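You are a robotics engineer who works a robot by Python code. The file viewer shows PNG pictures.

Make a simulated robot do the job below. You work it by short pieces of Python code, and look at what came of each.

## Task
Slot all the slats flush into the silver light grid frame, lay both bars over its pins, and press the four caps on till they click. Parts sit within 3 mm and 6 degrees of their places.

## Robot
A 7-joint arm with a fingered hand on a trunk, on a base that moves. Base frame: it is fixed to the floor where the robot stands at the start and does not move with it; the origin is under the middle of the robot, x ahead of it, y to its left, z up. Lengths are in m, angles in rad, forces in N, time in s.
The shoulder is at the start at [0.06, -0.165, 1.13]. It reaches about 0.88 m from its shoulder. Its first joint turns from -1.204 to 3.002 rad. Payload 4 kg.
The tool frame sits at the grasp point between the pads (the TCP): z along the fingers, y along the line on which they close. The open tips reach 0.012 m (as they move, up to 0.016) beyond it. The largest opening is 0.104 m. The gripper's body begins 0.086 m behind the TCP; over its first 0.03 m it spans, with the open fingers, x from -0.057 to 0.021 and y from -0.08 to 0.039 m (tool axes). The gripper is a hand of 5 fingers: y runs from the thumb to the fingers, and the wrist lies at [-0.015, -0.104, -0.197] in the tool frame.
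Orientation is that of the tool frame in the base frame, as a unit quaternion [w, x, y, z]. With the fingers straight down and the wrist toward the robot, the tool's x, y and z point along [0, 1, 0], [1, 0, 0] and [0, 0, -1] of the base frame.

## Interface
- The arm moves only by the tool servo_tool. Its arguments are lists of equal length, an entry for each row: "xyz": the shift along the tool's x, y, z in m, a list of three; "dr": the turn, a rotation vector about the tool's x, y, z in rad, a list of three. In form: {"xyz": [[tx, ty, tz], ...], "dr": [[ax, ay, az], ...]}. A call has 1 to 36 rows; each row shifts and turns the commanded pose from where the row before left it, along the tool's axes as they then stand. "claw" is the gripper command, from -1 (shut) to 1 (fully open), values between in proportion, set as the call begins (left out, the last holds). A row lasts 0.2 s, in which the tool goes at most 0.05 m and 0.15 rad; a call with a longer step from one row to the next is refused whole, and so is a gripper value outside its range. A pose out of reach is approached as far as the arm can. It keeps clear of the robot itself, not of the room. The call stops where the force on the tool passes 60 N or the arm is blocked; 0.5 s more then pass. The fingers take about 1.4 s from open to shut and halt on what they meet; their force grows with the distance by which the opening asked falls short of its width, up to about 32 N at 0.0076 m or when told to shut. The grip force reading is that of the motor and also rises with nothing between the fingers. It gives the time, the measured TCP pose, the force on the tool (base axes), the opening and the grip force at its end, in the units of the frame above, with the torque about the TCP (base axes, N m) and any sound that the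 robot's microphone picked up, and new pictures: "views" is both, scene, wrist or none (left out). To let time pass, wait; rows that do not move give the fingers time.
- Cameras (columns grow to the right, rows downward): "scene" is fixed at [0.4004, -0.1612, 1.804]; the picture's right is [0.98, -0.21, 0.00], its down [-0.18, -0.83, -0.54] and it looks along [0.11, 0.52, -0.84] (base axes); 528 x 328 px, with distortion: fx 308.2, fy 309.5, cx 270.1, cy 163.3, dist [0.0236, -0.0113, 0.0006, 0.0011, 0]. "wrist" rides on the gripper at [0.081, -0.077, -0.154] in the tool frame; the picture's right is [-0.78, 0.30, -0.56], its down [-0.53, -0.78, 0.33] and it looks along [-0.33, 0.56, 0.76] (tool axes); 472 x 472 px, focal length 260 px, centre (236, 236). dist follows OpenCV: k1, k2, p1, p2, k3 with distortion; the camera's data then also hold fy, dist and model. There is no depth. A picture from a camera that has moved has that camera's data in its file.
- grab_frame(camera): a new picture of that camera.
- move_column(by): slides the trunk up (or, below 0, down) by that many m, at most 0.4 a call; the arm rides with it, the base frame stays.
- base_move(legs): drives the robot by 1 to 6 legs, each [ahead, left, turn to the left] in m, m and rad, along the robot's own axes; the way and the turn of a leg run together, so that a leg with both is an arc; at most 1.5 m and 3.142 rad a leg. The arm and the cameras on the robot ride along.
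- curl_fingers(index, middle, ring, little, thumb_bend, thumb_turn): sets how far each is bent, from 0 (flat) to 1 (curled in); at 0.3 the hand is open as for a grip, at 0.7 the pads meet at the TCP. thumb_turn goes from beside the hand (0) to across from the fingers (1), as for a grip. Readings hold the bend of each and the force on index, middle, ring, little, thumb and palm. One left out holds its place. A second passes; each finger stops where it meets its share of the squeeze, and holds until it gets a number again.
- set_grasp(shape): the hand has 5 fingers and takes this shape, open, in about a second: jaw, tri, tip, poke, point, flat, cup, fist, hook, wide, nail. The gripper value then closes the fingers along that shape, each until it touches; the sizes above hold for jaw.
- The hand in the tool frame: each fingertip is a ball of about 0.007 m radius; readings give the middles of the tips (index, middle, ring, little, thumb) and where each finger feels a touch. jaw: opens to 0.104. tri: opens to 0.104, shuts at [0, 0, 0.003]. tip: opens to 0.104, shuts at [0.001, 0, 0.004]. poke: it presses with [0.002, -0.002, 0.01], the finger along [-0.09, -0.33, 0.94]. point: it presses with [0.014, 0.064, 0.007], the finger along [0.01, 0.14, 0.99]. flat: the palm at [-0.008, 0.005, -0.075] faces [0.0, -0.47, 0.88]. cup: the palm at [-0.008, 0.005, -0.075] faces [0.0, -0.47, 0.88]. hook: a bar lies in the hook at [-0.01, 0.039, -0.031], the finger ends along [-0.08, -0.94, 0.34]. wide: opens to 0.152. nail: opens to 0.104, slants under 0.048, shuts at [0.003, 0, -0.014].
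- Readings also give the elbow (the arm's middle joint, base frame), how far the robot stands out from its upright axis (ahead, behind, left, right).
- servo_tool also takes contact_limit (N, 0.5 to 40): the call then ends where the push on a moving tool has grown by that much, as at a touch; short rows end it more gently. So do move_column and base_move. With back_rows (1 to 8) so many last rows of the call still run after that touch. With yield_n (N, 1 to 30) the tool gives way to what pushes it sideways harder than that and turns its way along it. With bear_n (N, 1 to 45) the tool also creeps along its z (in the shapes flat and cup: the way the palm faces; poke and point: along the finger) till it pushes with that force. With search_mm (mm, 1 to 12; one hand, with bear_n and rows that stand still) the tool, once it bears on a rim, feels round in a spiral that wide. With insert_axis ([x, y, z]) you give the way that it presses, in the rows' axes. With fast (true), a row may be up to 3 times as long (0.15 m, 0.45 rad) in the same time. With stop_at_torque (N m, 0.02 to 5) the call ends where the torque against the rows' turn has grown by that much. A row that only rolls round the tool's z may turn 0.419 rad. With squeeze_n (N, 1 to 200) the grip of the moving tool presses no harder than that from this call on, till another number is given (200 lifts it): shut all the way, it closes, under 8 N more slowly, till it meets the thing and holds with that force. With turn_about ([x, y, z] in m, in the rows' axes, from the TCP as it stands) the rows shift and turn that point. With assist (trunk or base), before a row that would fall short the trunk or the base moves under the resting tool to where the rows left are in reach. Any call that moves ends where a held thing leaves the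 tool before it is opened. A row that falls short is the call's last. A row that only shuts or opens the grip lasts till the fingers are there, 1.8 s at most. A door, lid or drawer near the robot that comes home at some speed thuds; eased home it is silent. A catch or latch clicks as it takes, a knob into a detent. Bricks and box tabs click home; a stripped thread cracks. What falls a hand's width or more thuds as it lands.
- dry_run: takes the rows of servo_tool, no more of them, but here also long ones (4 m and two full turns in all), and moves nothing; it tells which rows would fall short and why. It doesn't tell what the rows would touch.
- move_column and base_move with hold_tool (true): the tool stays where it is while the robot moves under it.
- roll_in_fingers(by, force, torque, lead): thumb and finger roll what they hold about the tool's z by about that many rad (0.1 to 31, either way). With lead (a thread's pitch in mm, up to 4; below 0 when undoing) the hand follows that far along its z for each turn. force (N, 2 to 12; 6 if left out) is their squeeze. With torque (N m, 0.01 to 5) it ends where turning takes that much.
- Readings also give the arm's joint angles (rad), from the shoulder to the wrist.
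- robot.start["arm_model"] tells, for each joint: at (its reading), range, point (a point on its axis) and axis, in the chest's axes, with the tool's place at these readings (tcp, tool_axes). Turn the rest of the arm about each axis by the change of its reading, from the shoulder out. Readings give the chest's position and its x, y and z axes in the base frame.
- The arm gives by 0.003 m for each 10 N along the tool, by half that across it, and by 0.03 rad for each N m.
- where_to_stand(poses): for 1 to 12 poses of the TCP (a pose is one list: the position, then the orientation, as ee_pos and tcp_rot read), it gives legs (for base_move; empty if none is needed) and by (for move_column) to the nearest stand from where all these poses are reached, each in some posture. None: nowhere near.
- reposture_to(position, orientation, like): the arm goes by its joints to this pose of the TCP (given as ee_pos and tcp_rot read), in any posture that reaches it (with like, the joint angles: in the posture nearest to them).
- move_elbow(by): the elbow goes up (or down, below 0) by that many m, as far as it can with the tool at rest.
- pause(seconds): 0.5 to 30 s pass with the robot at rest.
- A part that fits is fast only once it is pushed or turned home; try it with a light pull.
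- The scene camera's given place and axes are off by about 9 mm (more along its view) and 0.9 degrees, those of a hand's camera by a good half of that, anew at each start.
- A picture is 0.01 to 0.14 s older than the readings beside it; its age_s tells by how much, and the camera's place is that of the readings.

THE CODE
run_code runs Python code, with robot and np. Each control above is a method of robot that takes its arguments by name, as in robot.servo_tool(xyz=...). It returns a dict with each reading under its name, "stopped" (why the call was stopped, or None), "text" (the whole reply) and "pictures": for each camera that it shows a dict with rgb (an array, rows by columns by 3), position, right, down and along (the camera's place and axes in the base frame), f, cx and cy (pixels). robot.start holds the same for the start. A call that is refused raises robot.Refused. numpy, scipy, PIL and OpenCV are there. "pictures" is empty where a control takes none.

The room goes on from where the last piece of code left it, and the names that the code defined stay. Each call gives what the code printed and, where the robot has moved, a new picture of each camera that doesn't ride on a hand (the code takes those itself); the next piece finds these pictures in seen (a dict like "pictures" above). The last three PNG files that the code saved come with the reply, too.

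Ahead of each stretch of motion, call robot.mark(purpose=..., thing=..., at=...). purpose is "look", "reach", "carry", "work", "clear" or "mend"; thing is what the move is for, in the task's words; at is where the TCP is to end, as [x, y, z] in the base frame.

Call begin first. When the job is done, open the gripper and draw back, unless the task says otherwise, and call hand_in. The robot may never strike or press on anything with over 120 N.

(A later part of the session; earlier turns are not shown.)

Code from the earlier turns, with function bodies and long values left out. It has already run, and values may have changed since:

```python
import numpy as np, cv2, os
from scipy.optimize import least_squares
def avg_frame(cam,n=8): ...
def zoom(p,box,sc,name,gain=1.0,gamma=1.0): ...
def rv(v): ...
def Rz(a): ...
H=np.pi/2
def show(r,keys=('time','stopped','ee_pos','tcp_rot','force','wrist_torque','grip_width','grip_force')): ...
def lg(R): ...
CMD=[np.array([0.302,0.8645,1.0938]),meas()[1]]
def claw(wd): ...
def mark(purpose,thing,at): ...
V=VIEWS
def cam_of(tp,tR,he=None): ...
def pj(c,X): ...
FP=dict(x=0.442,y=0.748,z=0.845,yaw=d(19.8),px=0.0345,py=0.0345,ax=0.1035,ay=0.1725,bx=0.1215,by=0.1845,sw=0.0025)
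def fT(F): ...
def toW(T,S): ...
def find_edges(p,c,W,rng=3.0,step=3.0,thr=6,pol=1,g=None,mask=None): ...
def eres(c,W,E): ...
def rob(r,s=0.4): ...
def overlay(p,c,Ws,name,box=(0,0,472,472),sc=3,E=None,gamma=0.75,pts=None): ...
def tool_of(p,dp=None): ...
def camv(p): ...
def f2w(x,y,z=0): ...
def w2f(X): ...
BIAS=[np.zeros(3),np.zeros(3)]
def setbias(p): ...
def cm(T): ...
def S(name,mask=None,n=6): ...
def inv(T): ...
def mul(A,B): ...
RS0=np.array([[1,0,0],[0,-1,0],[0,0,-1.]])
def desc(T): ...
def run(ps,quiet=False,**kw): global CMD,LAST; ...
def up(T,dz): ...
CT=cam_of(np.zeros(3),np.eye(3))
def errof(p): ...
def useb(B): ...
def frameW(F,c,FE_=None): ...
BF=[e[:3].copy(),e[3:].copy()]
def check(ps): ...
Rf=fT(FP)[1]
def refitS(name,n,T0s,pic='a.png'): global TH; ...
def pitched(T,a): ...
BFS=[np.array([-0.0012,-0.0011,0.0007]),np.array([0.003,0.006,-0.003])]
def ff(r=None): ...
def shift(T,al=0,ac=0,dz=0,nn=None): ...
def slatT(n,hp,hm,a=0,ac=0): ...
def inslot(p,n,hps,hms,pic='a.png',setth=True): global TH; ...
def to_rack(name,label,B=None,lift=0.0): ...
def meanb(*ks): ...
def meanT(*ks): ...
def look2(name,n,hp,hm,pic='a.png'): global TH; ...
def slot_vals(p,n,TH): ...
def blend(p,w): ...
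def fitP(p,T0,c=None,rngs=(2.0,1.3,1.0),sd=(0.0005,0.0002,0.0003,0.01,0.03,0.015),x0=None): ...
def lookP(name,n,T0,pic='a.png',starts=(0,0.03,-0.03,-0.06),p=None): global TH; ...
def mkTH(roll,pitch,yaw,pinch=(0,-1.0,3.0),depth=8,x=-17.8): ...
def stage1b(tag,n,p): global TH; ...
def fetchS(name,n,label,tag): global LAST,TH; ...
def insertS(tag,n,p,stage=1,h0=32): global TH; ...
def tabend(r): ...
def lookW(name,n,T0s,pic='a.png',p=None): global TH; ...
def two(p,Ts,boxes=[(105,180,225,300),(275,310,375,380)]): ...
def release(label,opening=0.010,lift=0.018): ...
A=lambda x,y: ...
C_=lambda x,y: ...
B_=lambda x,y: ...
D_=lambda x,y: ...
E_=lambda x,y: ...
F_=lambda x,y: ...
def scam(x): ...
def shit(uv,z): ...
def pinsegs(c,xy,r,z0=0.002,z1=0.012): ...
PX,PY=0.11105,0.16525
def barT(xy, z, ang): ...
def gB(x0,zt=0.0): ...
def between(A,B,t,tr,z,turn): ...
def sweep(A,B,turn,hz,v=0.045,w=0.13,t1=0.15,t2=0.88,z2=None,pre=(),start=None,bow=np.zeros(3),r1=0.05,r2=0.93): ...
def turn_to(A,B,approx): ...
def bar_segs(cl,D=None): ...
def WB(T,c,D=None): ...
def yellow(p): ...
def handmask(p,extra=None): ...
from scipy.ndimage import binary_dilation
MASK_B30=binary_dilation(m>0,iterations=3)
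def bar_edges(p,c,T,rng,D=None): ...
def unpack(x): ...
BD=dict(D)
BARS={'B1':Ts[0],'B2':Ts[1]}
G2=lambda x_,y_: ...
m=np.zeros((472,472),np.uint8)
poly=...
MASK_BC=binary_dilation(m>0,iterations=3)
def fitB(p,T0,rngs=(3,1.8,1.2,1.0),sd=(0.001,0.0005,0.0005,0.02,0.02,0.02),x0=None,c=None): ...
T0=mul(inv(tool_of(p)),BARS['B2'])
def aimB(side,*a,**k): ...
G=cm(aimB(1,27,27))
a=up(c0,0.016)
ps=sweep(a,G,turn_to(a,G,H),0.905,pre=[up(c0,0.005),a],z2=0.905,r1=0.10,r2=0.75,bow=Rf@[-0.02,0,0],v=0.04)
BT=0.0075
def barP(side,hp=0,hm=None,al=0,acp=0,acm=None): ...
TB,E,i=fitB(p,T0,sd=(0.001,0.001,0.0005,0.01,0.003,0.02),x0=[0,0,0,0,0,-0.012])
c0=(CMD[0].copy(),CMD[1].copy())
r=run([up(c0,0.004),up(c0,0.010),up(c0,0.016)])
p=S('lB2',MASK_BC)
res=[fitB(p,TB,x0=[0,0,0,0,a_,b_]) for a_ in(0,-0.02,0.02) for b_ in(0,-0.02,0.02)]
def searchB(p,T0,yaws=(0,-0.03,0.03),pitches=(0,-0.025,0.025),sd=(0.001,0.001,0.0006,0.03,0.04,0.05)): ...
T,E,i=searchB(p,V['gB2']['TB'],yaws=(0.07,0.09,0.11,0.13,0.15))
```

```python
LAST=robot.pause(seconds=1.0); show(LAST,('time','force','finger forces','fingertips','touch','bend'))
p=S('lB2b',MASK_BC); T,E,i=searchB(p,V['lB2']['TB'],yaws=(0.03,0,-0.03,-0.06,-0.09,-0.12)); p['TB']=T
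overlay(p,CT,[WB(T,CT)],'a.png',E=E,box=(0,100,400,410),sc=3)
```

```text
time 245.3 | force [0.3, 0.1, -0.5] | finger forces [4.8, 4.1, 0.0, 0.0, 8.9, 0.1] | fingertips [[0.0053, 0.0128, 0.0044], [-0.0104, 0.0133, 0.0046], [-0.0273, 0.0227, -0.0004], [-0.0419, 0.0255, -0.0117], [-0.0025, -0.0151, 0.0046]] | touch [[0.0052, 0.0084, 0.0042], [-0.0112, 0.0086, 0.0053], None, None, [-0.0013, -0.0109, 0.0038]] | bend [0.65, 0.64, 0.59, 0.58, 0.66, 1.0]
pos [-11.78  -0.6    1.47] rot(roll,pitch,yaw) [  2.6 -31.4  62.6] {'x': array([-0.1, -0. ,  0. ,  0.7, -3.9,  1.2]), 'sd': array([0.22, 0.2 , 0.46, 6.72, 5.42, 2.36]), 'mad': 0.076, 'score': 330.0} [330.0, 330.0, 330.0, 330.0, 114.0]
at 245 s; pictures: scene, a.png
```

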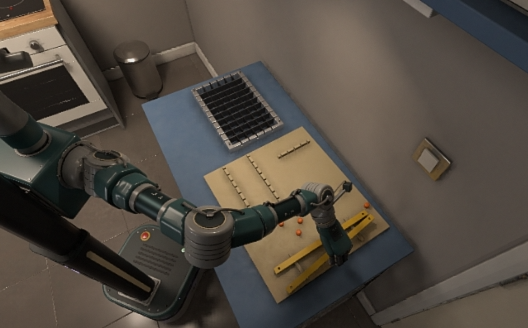

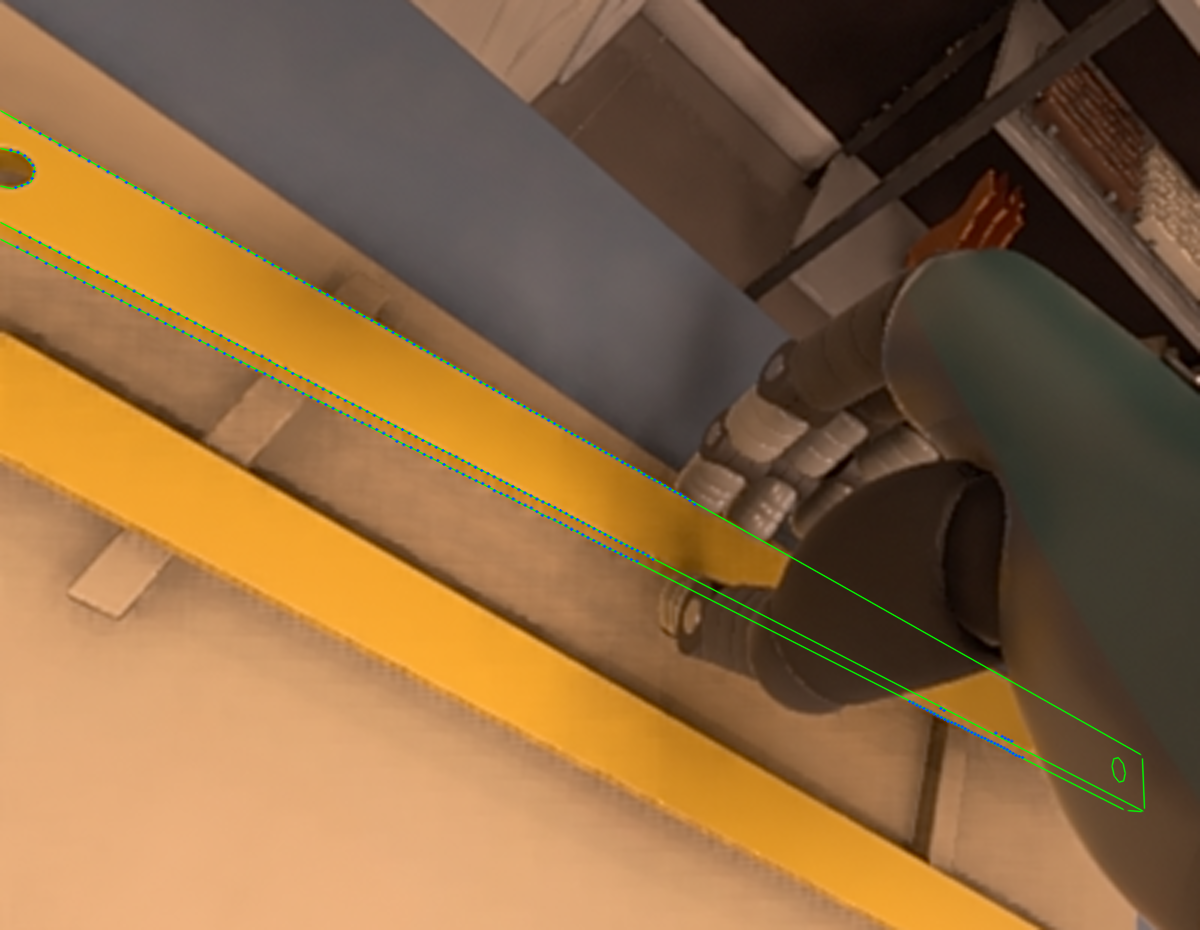

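```python
for k in('lB2','lB2b'): print(desc(fitB(V[k],T,rngs=(1.2,1.0,1.0),sd=(0.001,0.0003,0.0003,0.005,0.04,0.05))[0]))
TB=T; c0=(CMD[0].copy(),CMD[1].copy()); BFB=[(BF[0]+BFS[0])/2,BF[1].copy()]; useb(BFB); G=cm(aimB(1,28,33)); a=up(c0,0.008)
ps=sweep(a,G,turn_to(a,G,H),0.910,pre=[a],z2=0.910,r1=0.10,r2=0.78,bow=Rf@[-0.02,0,0],v=0.036); print(len(ps),check(ps)[:30])
print(np.array([[*np.round(w2f(T_[0]+T_[1]@[0.18,0,-0.0075])*1e3),*np.round(w2f(T_[0]+T_[1]@[-0.18,0,-0.0075])*1e3)] for T_ in [mul((P[0]+BIAS[0],P[1]),TB) for P in ps]])[[0,1,2,3,5,8,-5,-3,-2,-1]])
r=run(ps); print(r['fingertips'])
p=S('b2a',MASK_BC); T,E,i=searchB(p,TB,yaws=(0.03,0,-0.03,-0.06,-0.09,-0.12)); p['TB']=T
c=camv(p); W,use=frameW(FP,c); overlay(p,c,[WB(mul(tool_of(p),T),c),W[use]],'a.png',E=E,sc=3)
```

```text
pos [-11.75  -0.62   1.44] rot(roll,pitch,yaw) [  2.3 -29.3  62.1]
pos [-11.79  -0.6    1.46] rot(roll,pitch,yaw) [  2.8 -31.4  62.6]
22 every row is in reach
fingerti
[[ 154. -662.   10. -203. -707.   -0.]
 [ 156. -642.   21. -201. -688.   11.]
 [ 158. -609.   39. -199. -654.   28.]
 [ 159. -564.   50. -194. -633.   41.]
 [ 156. -460.   51. -174. -603.   44.]
 [ 141. -306.   49. -127. -546.   46.]
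 [  79.   70.   45.   79. -290.   50.]
 [  98.  139.   39.   99. -221.   44.]
 [ 107.  166.   32.  107. -194.   37.]
 [ 111.  180.   28.  111. -180.   33.]]
t 250.7 stop - | ee [0.5354 0.7913 0.8899] err [-2.1 -0.1 -2.8] [-1.  5.  4.] F [-0.8, -0.2, -0.6] T [-0.01, -0.02, 0.01] w 0.0137 gf 9.4 ff [4.6, 4.0, 0.1, 0.0, 8.7, 0.0] 
[[0.0053, 0.0128, 0.0044], [-0.0104, 0.0133, 0.0046], [-0.0273, 0.0227, -0.0004], [-0.0419, 0.0255, -0.0117], [-0.0025, -0.0151, 0.0046]]
pos [-12.34  -0.76   1.15] rot(roll,pitch,yaw) [  6.1 -49.4  61. ] {'x': array([ -0.5,   0.2,   0.5,   2.9, -18.2,  -1.7]), 'sd': array([0.19, 0.2 , 0.47, 6.57, 5.1 , 2.23]), 'mad': 0.092, 'score': 343.0} [343.0, 343.0, 343.0, 152.0, 148.0]
at 251 s; pictures: scene, a.png
```

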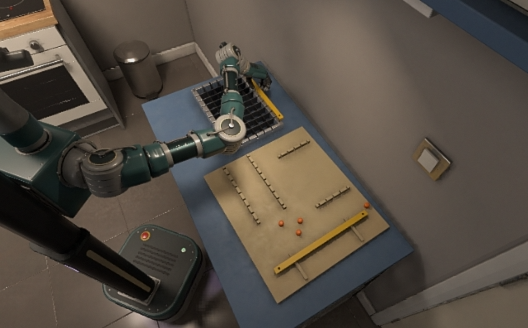

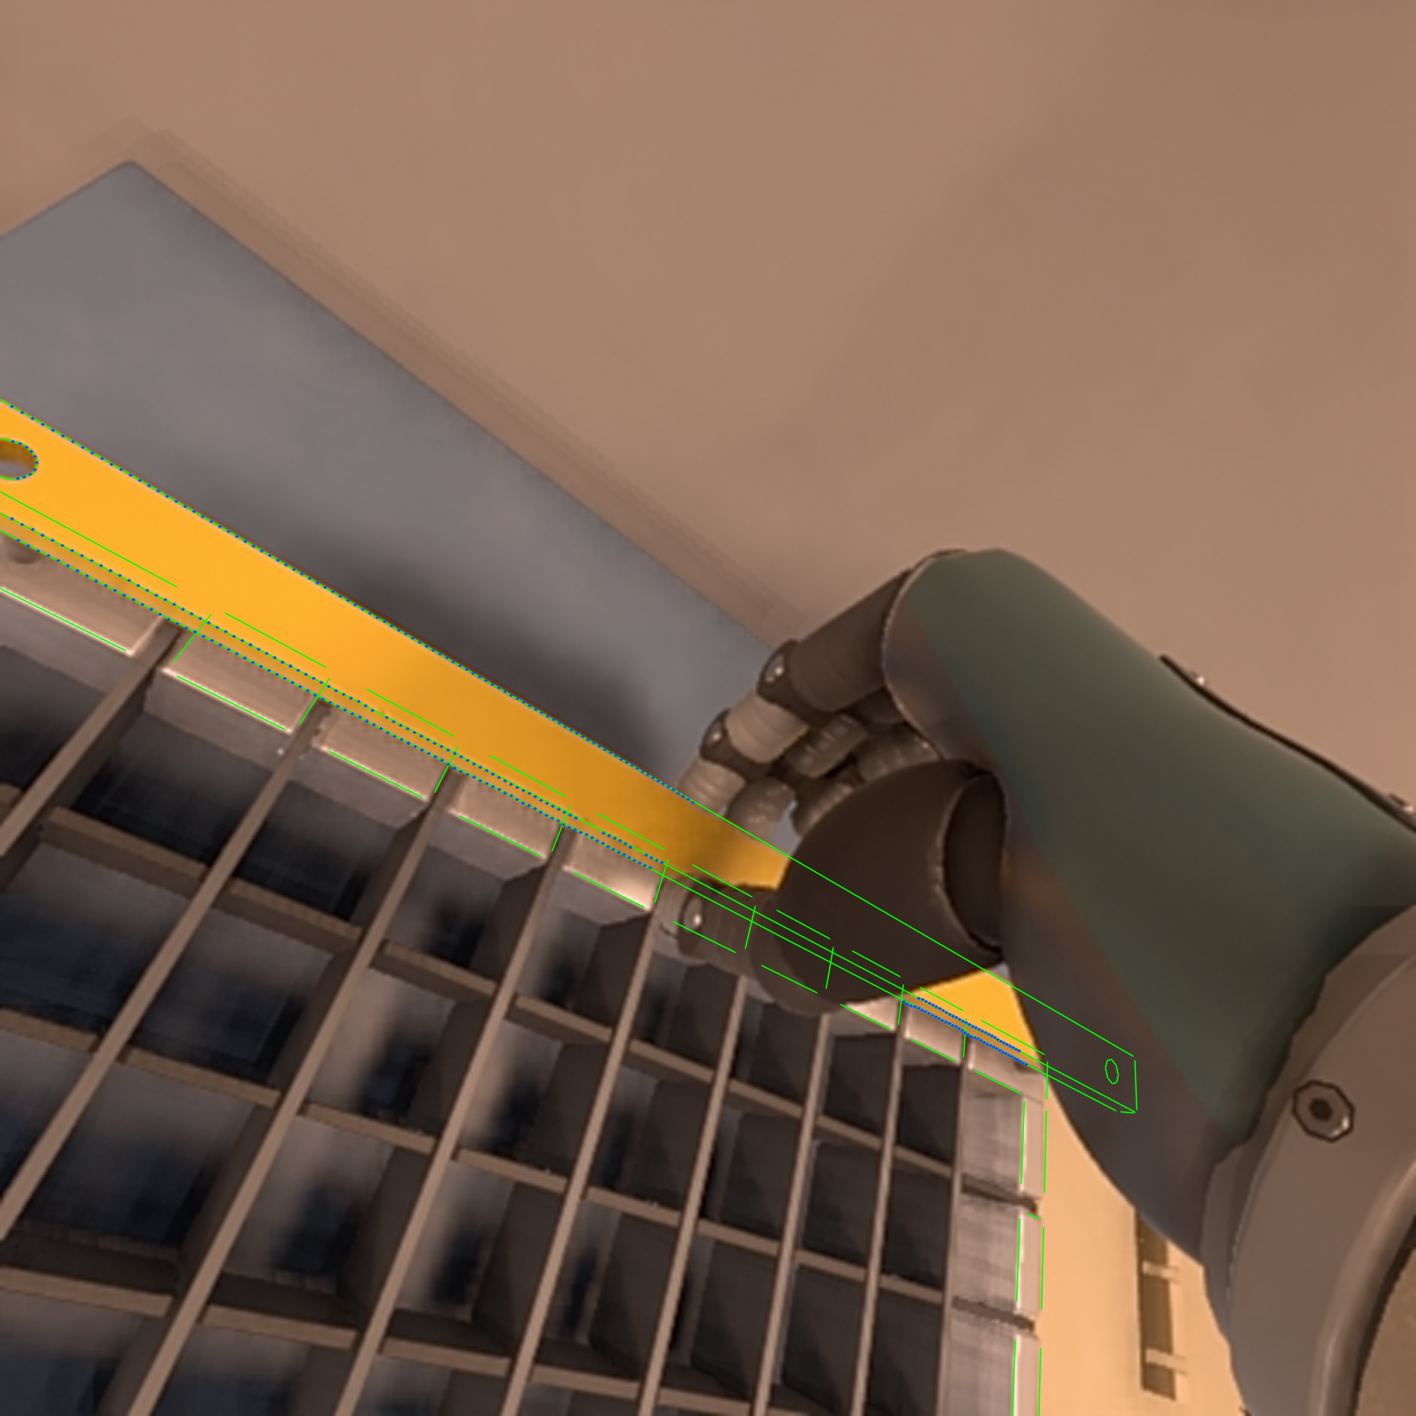

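```python
def grid_segs():
    S_=[]; t=0.0015; P_=0.03405
    xs=[-FP['ax']]+[j*P_ for j in range(-2,3)]+[FP['ax']]; ys=[-FP['ay']]+[j*P_ for j in range(-4,5)]+[FP['ay']]
    for y in ys[1:-1]:
        for a,b in zip(xs[:-1],xs[1:]):
            for s in(1,-1): S_.append([(a+0.004,y+s*t,0),(b-0.004,y+s*t,0),(0,s,0)])
    for x in xs[1:-1]:
        for a,b in zip(ys[:-1],ys[1:]):
            for s in(1,-1): S_.append([(x+s*t,a+0.005,0),(x+s*t,b-0.005,0),(s,0,0)])
    return toW(fT(FP),np.array(S_,float))
GW=grid_segs(); PBARS={}; PCAPS={}
def boxmask(T,c,lo,hi,img=None):
    img=np.zeros((472,472),np.uint8) if img is None else img
    for x0_,x1_ in zip(np.linspace(lo[0],hi[0],7)[:-1],np.linspace(lo[0],hi[0],7)[1:]):
        X=np.array([T[0]+T[1]@[x,y,z] for x in(x0_,x1_) for y in(lo[1],hi[1]) for z in(lo[2],hi[2])])
        if ((X-c[0])@c[1][:,2]).min()<0.02: continue
        cv2.fillConvexPoly(img,cv2.convexHull(np.round(np.clip(pj(c,X),-3000,3000)).astype(np.int32)),1)
    return img
def barmask(T,c,img=None): return boxmask(T,c,(-0.18,-0.0092,-BT),(0.18,0.0092,0),img)
def locate_grid(p,TBh=None,rngs=(3,1.5,1.2),extra=None):
    for rng in rngs:
        c=camv(p); M=np.zeros((472,472),np.uint8)
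        if TBh is not None: barmask(TBh,CT,M)
        for T in PBARS.values(): barmask(T,c,M)
        for T in PCAPS.values(): boxmask(T,c,(-0.01,-0.01,-0.014),(0.01,0.01,0),M)
        m=p['mask']|(cv2.dilate(M,np.ones((9,9),np.uint8))>0)
        if extra is not None: m=m|extra
        W,use=frameW(FP,c); E=find_edges(p,c,W,rng,mask=m,step=2.5); E=E[use[E[:,0].astype(int)]]
        Eg=find_edges(p,c,GW,min(rng,2),mask=m,step=3,thr=3)
        # keep only edge pairs seen from both sides, and wide enough
        i=Eg[:,0].astype(int); cnt=np.bincount(i,minlength=len(GW)); wd=np.linalg.norm(pj(c,GW[:,0])-pj(c,GW[:,0]-0.003*GW[:,2]),axis=1)
        Eg=Eg[(cnt[i^1]>0.6*cnt[i])&(cnt[i]>0.6*cnt[i^1])&(wd[i]>2.2)]; wg=min(1,np.sqrt(250/max(len(Eg),1)))
        f=lambda dp:np.r_[rob(eres(cam_of(*tool_of(p,dp)),W,E),rng/4)/0.6,rob(eres(cam_of(*tool_of(p,dp)),GW,Eg),1.0)/0.9*wg,dp[:3]/0.0008,dp[3:]/0.002]
        s=least_squares(f,p['dp'],x_scale=1e-3); p['dp']=s.x
    c=camv(p); p['E']=np.r_[E,Eg]; p['fmask']=m
    return dict(n=(len(E),len(Eg)),mad=(round(float(np.median(abs(eres(c,W,E)))),2),round(float(np.median(abs(eres(c,GW,Eg)))),2)),dp=np.round(s.x*1e3,1))
def bar_err(p,side,TBh):
    T=mul(inv(barP(side)),mul(tool_of(p),TBh)); f=lambda x:(T[0]+T[1]@np.array([x,0,-BT])-[x,0,-BT])*1e3
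    a,b=f(PY),f(-PY); print('  BAR: + hole along %.2f across %.2f height %.2f | - hole along %.2f across %.2f height %.2f | roll %.1f'%(*a,*b,lg(T[1])[0]*1e3)); return a,b
print(locate_grid(p,T)); setbias(p); bar_err(p,1,T); TB=T
c=camv(p); W,use=frameW(FP,c); overlay(p,c,[W[use],GW,pinsegs(c,(PX,PY),0.003,0,0.015),pinsegs(c,(PX,-PY),0.003,0,0.015)],'a.png',E=p['E'],box=(0,120,400,472),sc=3)
SC2=avg_frame('scene',16); zoom(SC2,(240,70,300,135),16,'b.png')
```

```text
{'n': (119, 942), 'mad': (0.06, 0.19), 'dp': array([ 0.5, -0.7,  0.4,  1.1,  0.3, -2. ])}
bias mm [-1.7695 -0.5053 -2.2587] mrad [-0.1681  3.9555  0.7744]
  BAR: + hole along -0.73 across 0.66 height 29.28 | - hole along -0.73 across 0.40 height 27.81 | roll 4.2
at 251 s; pictures: a.png, b.png
```

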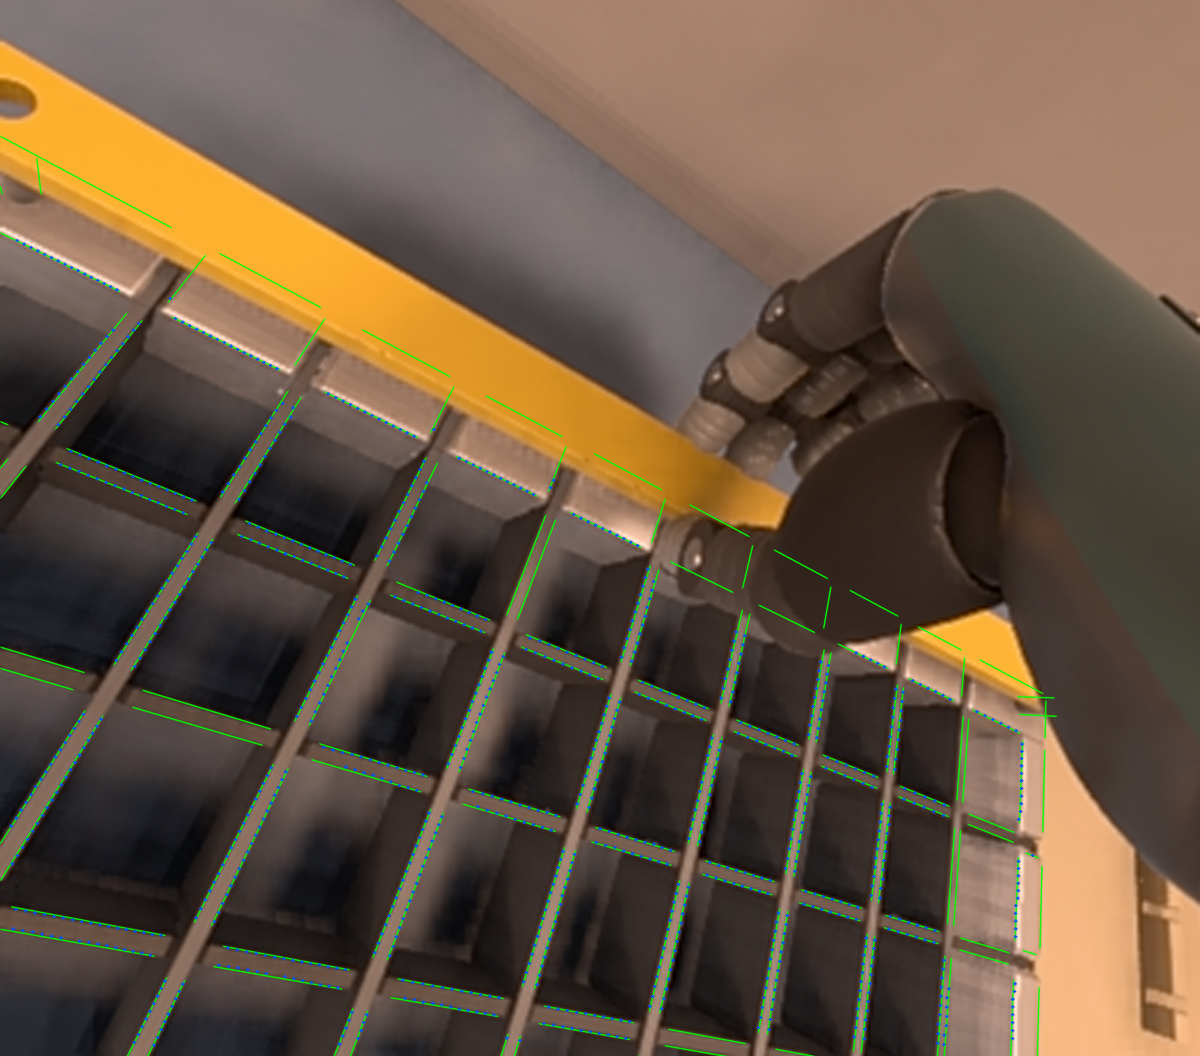

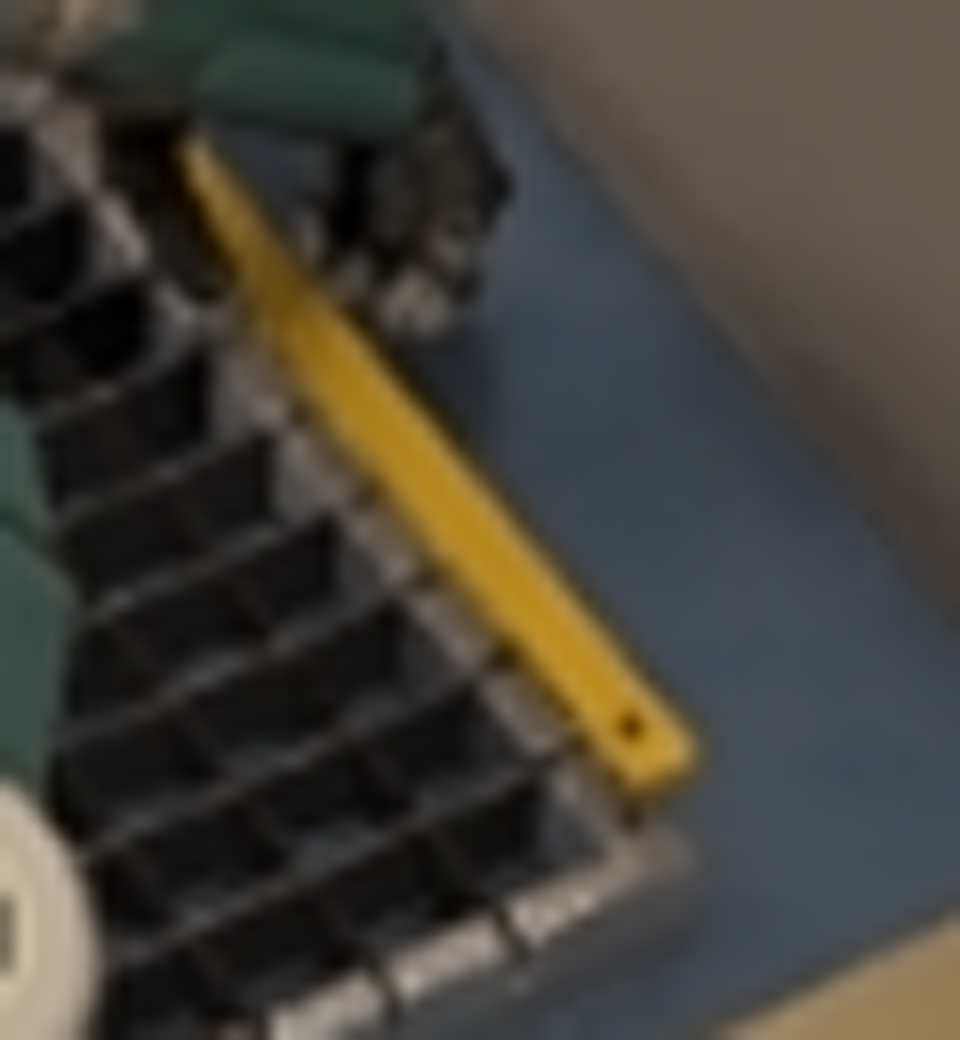

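```python
def blendB(p,B,w):
    e=errof(p); BIAS[0]=(1-w)*B[0]+w*e[:3]; BIAS[1]=(1-w)*B[1]+w*e[3:]; B[0]=0.6*B[0]+0.4*e[:3]; B[1]=0.6*B[1]+0.4*e[3:]
def seqB(side,steps,**kw): return run([cm(aimB(side,*s)) for s in steps],**kw)
def lookB(name,side,T0,pic='a.png',**kw):
    global TB
    p=S(name,MASK_BC); T,E,i=searchB(p,T0,**kw); p['TB']=T; TB=T; print('  ',locate_grid(p,T)); setbias(p); p['be']=bar_err(p,side,T)
    c=camv(p); overlay(p,c,[WB(mul(tool_of(p),T),c),pinsegs(c,(side*PX,PY),0.003,0,0.015),pinsegs(c,(side*PX,-PY),0.003,0,0.015)],pic,E=E,box=(0,100,400,410),sc=3); return p
F0=np.array([-0.3,-0.1,-0.8])
blendB(p,BFB,0.6)
r=seqB(1,[(24,29),(19,26),(15,23.5),(11.5,21.5)],contact_limit=4); print(ff())
p=lookB('b2b',1,TB,yaws=(0,-0.015,0.015))
```

```text
t 252.0 stop - | ee [0.5365 0.792  0.8774] err [-1.1 -0.3 -1.9] [-5.  1.  4.] F [0.5, -1.0, -0.6] T [0.0, 0.01, 0.06] w 0.0137 gf 8.3 ff [4.6, 4.0, 0.0, 0.0, 8.6, 0.1] 
[ 0.4 -1.1  0.2]
pos [-12.33  -0.84   0.8 ] rot(roll,pitch,yaw) [  6.4 -45.5  60.1] {'x': array([ 0. ,  0.1,  0.3,  0.4,  4. , -0.8]), 'sd': array([0.19, 0.21, 0.47, 6.39, 5.14, 2.26]), 'mad': 0.07, 'score': 340.0} [340.0, 337.0, 334.0, 334.0, 326.0]
   {'n': (113, 908), 'mad': (0.08, 0.21), 'dp': array([-0.7, -0.2,  0.5,  1.3,  1. , -1.9])}
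bias mm [-1.9845 -1.0208 -1.0886] mrad [-2.7014  0.9431  0.0885]
  BAR: + hole along -0.67 across 0.49 height 11.02 | - hole along -0.44 across 0.68 height 23.27 | roll -1.1
at 252 s; pictures: scene, a.png
```

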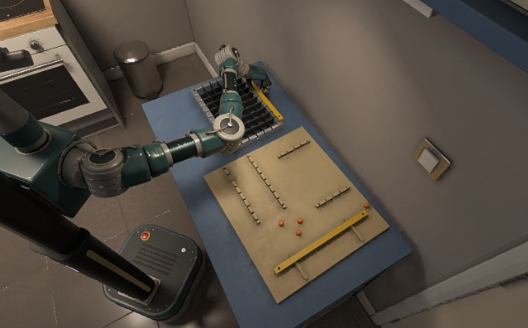

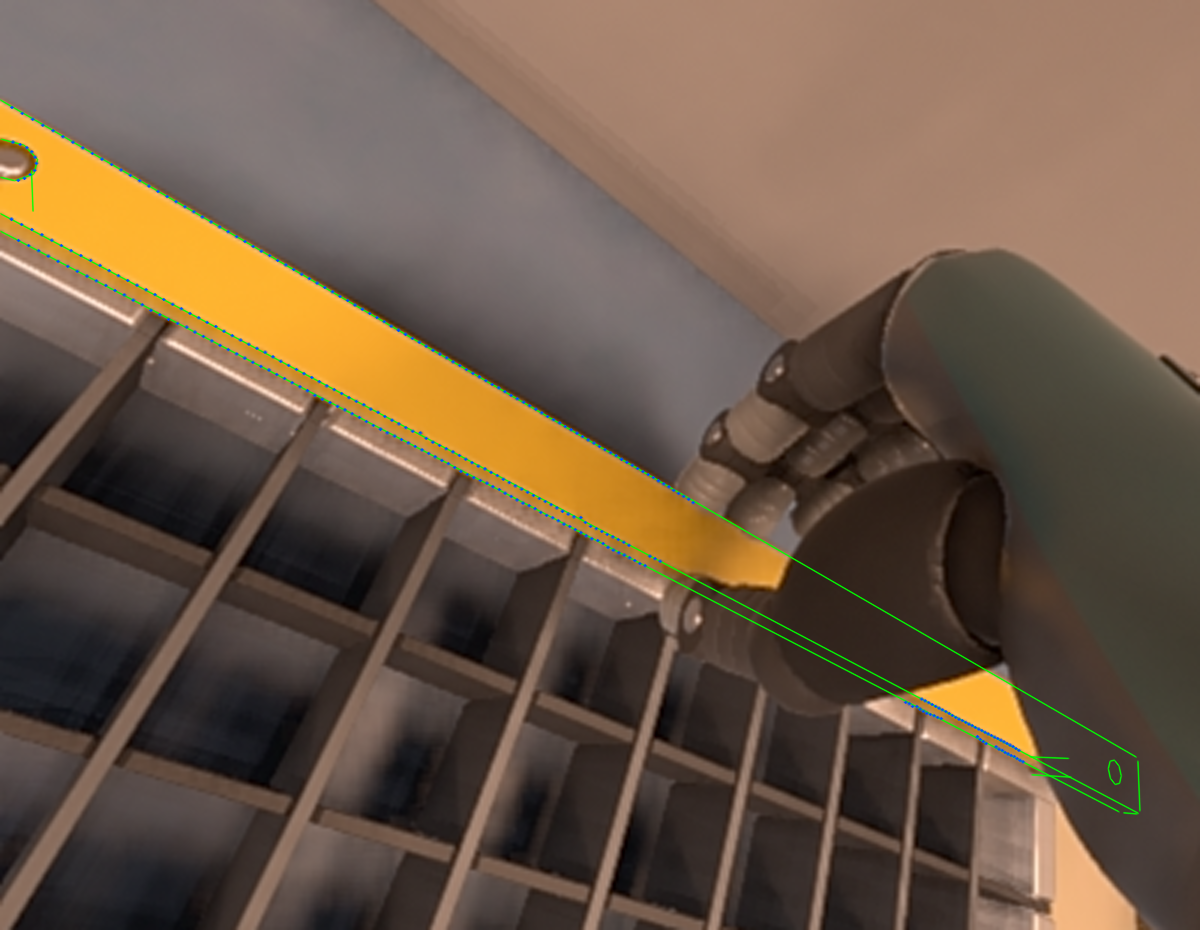

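```python
blendB(p,BFB,0.7)
r=seqB(1,[(10.5,19),(9.5,15),(8,11),(6,7)],contact_limit=4); print(ff())
p=lookB('b2c',1,TB,yaws=(0,-0.015,0.015),pitches=(0,0.025,0.05,-0.025))
SC2=avg_frame('scene',16); zoom(SC2,(240,70,300,135),14,'b.png')
```

```text
t 253.2 stop - | ee [0.5362 0.7908 0.8682] err [-1.7 -1.8 -0.8] [-2.  1.  3.] F [-0.5, 0.1, -0.8] T [0.01, -0.01, -0.01] w 0.0137 gf 8.6 ff [4.6, 4.1, 0.0, 0.1, 8.7, 0.0] 
[-0.1  0.3  0. ]
pos [-13.63  -0.94   0.5 ] rot(roll,pitch,yaw) [ 40.  -65.1  72.5] {'x': array([ -1.2,   0.4,   0.6,  33.3, -20.7,  11.6]), 'sd': array([0.23, 0.22, 0.5 , 7.06, 6.21, 2.85]), 'mad': 0.164, 'score': 307.0} [307.0, 307.0, 306.0, 305.0, 305.0]
   {'n': (22, 915), 'mad': (0.26, 0.18), 'dp': array([-0.4, -0.7, -0.1,  0.1, -0.6, -2.6])}
bias mm [-2.5315 -1.7006 -0.8855] mrad [-0.2482  0.4855 -0.321 ]
  BAR: + hole along -1.79 across 3.17 height 10.16 | - hole along -1.71 across -0.51 height 3.82 | roll 31.7
at 253 s; pictures: scene, a.png, b.png
```

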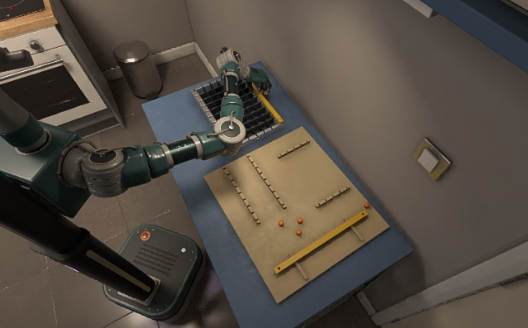

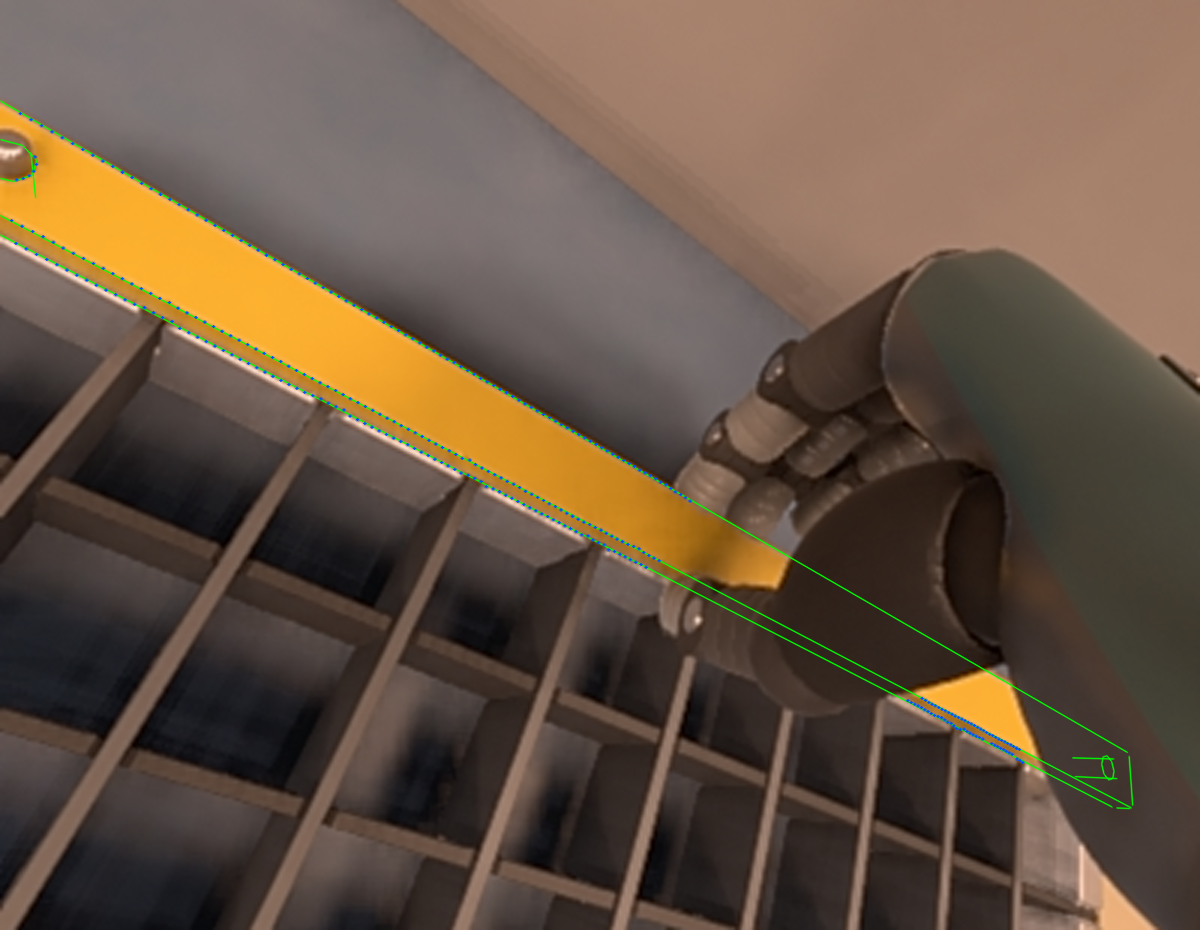

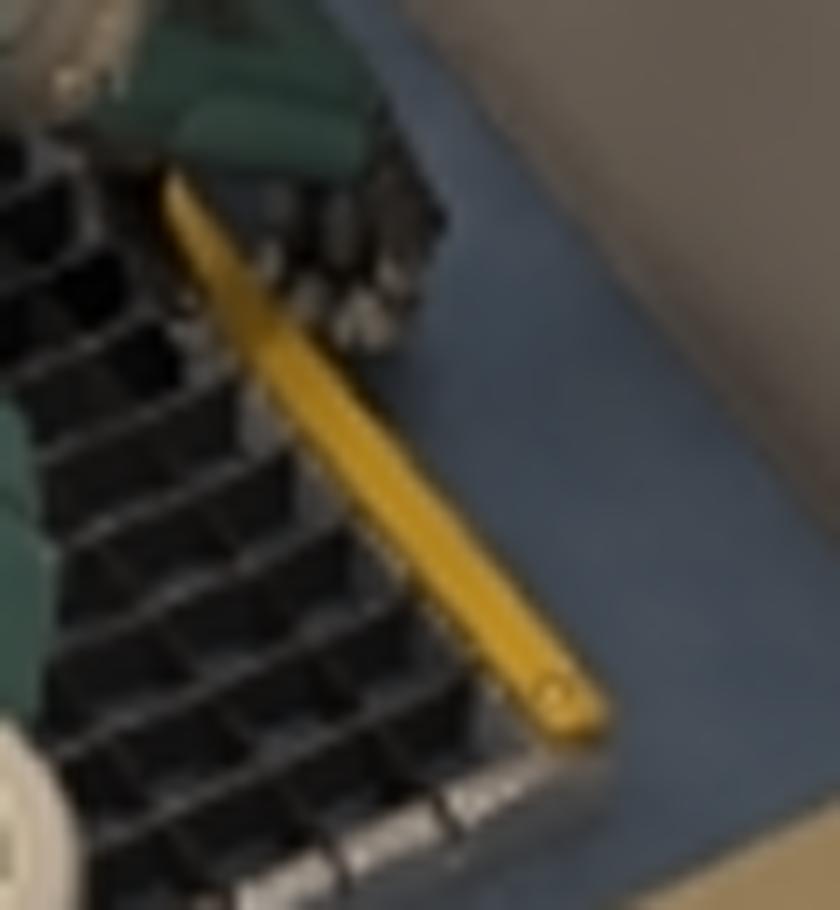

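```python
TB=V['b2b']['TB']; bar_err(p,1,TB); blendB(p,BFB,0.5)
r=seqB(1,[(3.5,4),(1.2,1.5),(-0.8,-0.8)],contact_limit=5); print(ff(),r['touch'])
p=S('b2d',MASK_BC); print(locate_grid(p,TB)); setbias(p); bar_err(p,1,TB); c=camv(p)
overlay(p,c,[WB(barP(1),c),pinsegs(c,(PX,PY),0.003,0.0075,0.015)],'a.png',box=(0,100,400,410),sc=3)
```

```text
BAR: + hole along -0.63 across 0.88 height 6.35 | - hole along -0.63 across 0.93 height 6.89 | roll -1.6
t 254.2 stop - | ee [0.5373 0.7928 0.8622] err [-0.9 -0.1  0.5] [-1. -0.  1.] F [1.2, -1.0, 3.8] T [-0.01, -0.06, -0.05] w 0.0137 gf 9.7 ff [5.0, 4.6, 0.0, 0.0, 9.2, 0.0] 
[ 1.1 -1.4  4.6] [[0.0057, 0.0081, 0.0039], [-0.0112, 0.0092, 0.0045], None, None, [-0.0023, -0.0105, 0.0039]]
{'n': (21, 886), 'mad': (0.17, 0.18), 'dp': array([-0.2, -1. ,  0.7,  0.2, -0.2, -1.7])}
bias mm [-1.9347 -1.509   0.8188] mrad [-1.3524 -0.5293 -2.2514]
  BAR: + hole along -0.44 across -0.38 height 0.78 | - hole along -0.44 across 0.24 height 1.13 | roll -1.6
at 254 s; pictures: scene, a.png
```

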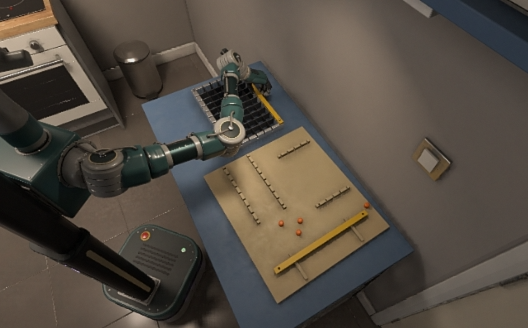

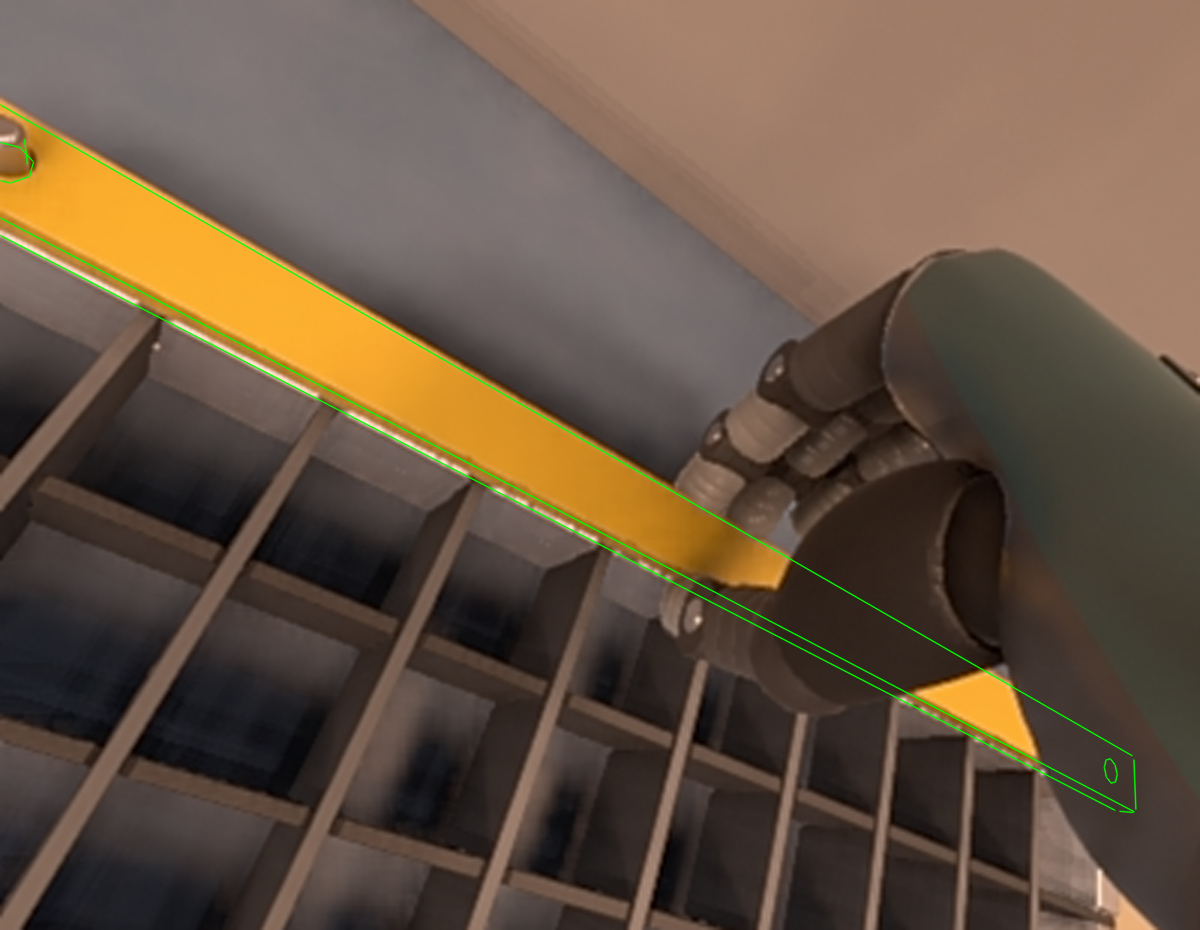

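```python
BT=0.008; PBARS[1]=barP(1); del BARS['B2']; blendB(V['b2c'],BFB,0.5)
c0=(CMD[0].copy(),CMD[1].copy()); mark('clear','first bar',c0[0]+BIAS[0]+[0,0,0.02])
run([c0],claw=claw(0.030))
GB=(np.array([-0.009,0.0,0.0003]),RS0@rv([0.015,0,-0.04])); Tg=mul(BARS['B1'],inv(GB))
e=np.mean([errof(V['hB2']),errof(V['gB2'])],0); BB=[e[:3],e[3:]]; print(BB); useb(BB)
G=cm(up(Tg,0.024)); a=up(c0,0.018); mark('reach','second bar',Tg[0])
ps=sweep(a,G,turn_to(a,G,-H),c0[0][2]+0.045,pre=[up(c0,0.007),a],z2=G[0][2]+0.03); print(len(ps),check(ps)[:30])
r=run(ps)
p=S('hB1',MASK_B30); T0=mul(inv(tool_of(p)),BARS['B1']); T,E,i=fitB(p,T0,sd=(0.0015,0.0015,0.0008,0.004,0.003,0.004)); print(desc(T0),'\n',desc(T),i)
overlay(p,CT,[WB(T,CT)],'a.png',E=E,sc=2)
SC3=avg_frame('scene',16); zoom(SC3,(180,55,300,160),9,'b.png')
```

```text
t 254.8 stop - | ee [0.5363 0.7922 0.861 ] err [-1.9 -0.7 -0.7] [-4. -1.  1.] F [-0.3, 0.8, 0.6] T [0.01, -0.03, -0.04] w 0.0122 gf 0.1 ff [0.3, 0.3, 0.0, 0.0, 0.3, 0.0] 
[array([-0.0014,  0.0004,  0.0009]), array([-0.0036, -0.0032,  0.0023])]
18 every row is in reach
fingerti
t 259.5 stop - | ee [0.6381 0.1378 0.8681] err [-0.9  1.4  0.9] [-5.  5.  2.] F [0.3, -0.1, -1.0] T [0.01, 0.02, 0.0] w 0.0314 gf 0.1 ff [0.0, 0.0, 0.0, 0.1, 0.0, 0.1] 
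pos [-9.67  0.2  24.55] rot(roll,pitch,yaw) [ 12.9  -7.4 -38.6] 
 pos [-9.46 -0.39 25.37] rot(roll,pitch,yaw) [ 13.8  -5.8 -39.5] {'x': array([ 0.2,  0.6, -0.8,  0.9,  1.6, -0.9]), 'sd': array([0.22, 0.11, 0.22, 3.37, 1.72, 0.8 ]), 'mad': 0.069, 'score': 483.0}
at 259 s; pictures: scene, a.png, b.png
```

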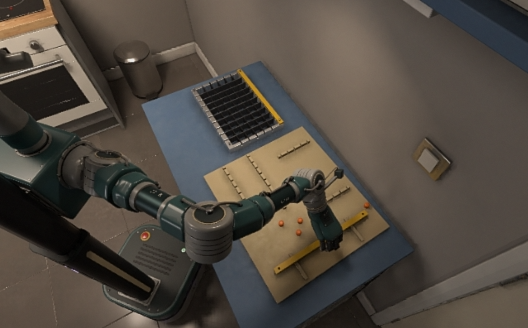

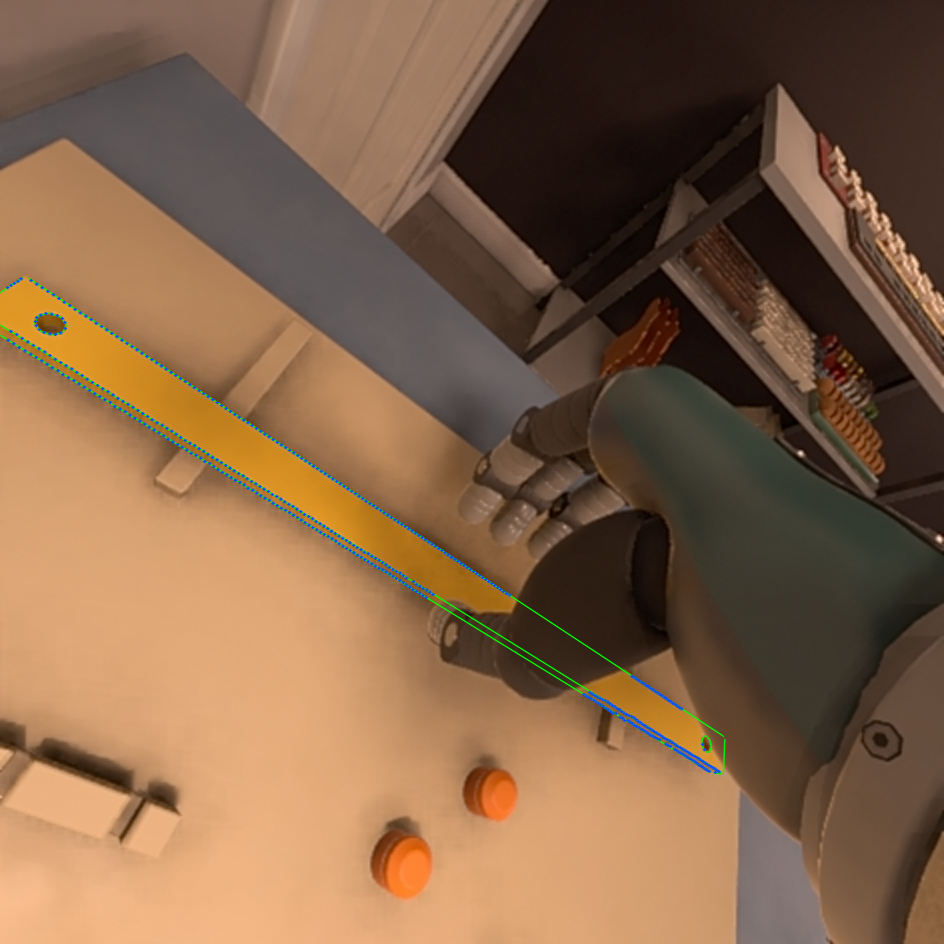

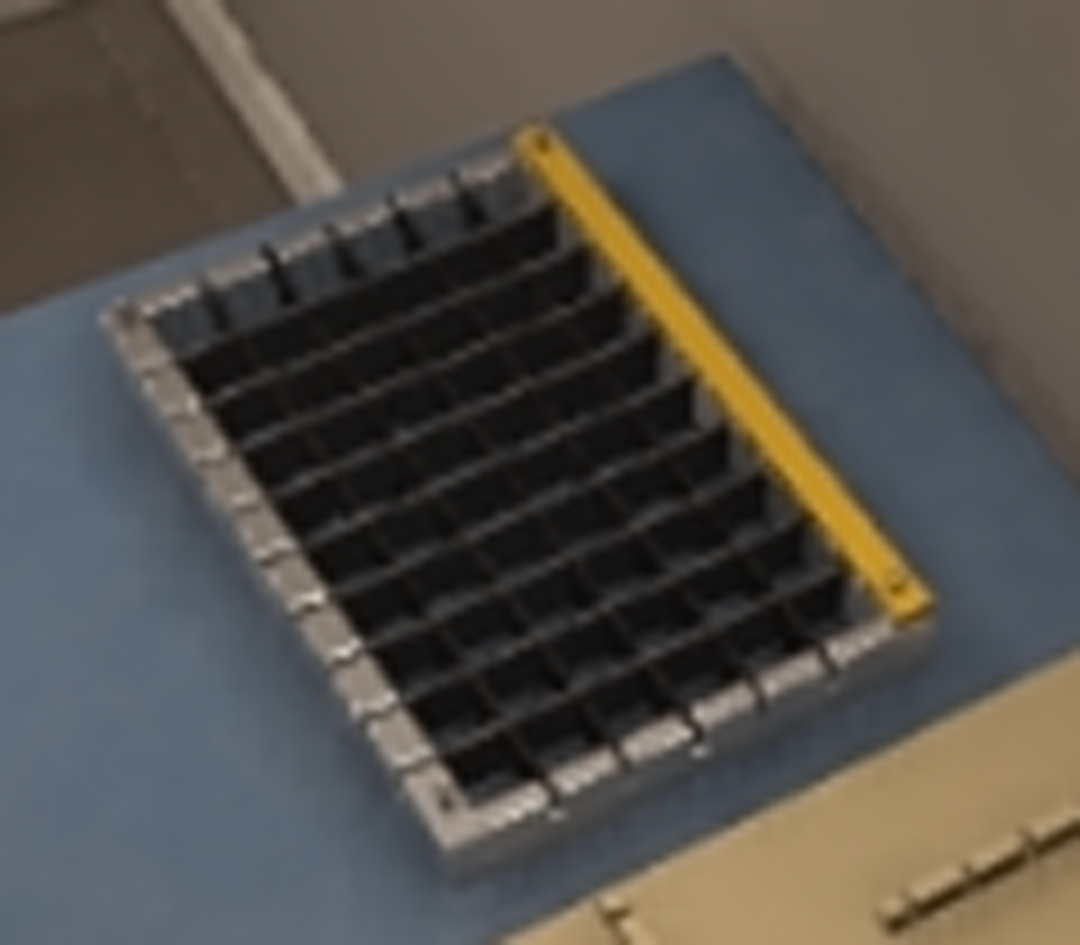

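```python
Tn=mul(BARS['B1'],inv(T)); p['dp']=np.r_[Tn[0]-p['prior'][0],lg(Tn[1]@p['prior'][1].T)]*0.7; print(errof(p)*1e3)
blendB(p,BB,0.55); G=cm(Tg)
r=run([up(G,0.017),up(G,0.008),G],contact_limit=6,squeeze_n=16)
if not r['stopped']:
    LAST=robot.curl_fingers(index=0.658,middle=0.665,thumb_bend=0.673); show(LAST,('time','force','finger forces','fingertips','touch','bend','grip_width'))
    p=S('gB1',MASK_BC); T0=mul(inv(tool_of(p)),BARS['B1']); TB,E,i=searchB(p,T0,pitches=(0,),sd=(0.001,0.001,0.0007,0.01,0.003,0.03)); p['TB']=TB; print(desc(T0))
    overlay(p,CT,[WB(TB,CT)],'a.png',E=E,box=(0,100,400,410),sc=3)
```

```text
[-0.8446  0.7572  1.644  -4.5471  3.2444  1.5254]
t 261.0 stop - | ee [0.6381 0.1362 0.8455] err [-0.5  0.   2.7] [-1. -0. -1.] F [0.6, -0.6, 0.1] T [0.01, 0.01, -0.01] w 0.0314 gf 0.0 ff [0.0, 0.0, 0.1, 0.0, 0.1, 0.0] 
time 262.2 | force [-0.6, -1.2, 0.1] | finger forces [4.3, 3.9, 0.1, 0.1, 8.0, 0.0] | fingertips [[0.0057, 0.0139, 0.0043], [-0.0108, 0.0117, 0.0041], [-0.0274, 0.0226, -0.0006], [-0.0436, 0.0251, -0.0117], [0.0011, -0.0152, 0.0038]] | touch [[0.006, 0.0086, 0.0042], [-0.0109, 0.0076, 0.0039], None, None, [0.0006, -0.0103, 0.0046]] | bend [0.64, 0.66, 0.59, 0.58, 0.66, 1.0] | grip_width 0.0145
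pos [-9.2  -1.32  0.81] rot(roll,pitch,yaw) [ 11.9   5.3 -75.8] {'x': array([ -0.2,   0.5,  -0. ,   0.3,   1. , -37.7]), 'sd': array([0.39, 0.31, 0.58, 8.58, 2.75, 1.66]), 'mad': 0.315, 'score': 69.0} [69.0, 45.0, 19.0]
pos [-9.08 -0.45  0.78] rot(roll,pitch,yaw) [ 11.6   4.  -38.1]
at 262 s; pictures: scene, a.png
```

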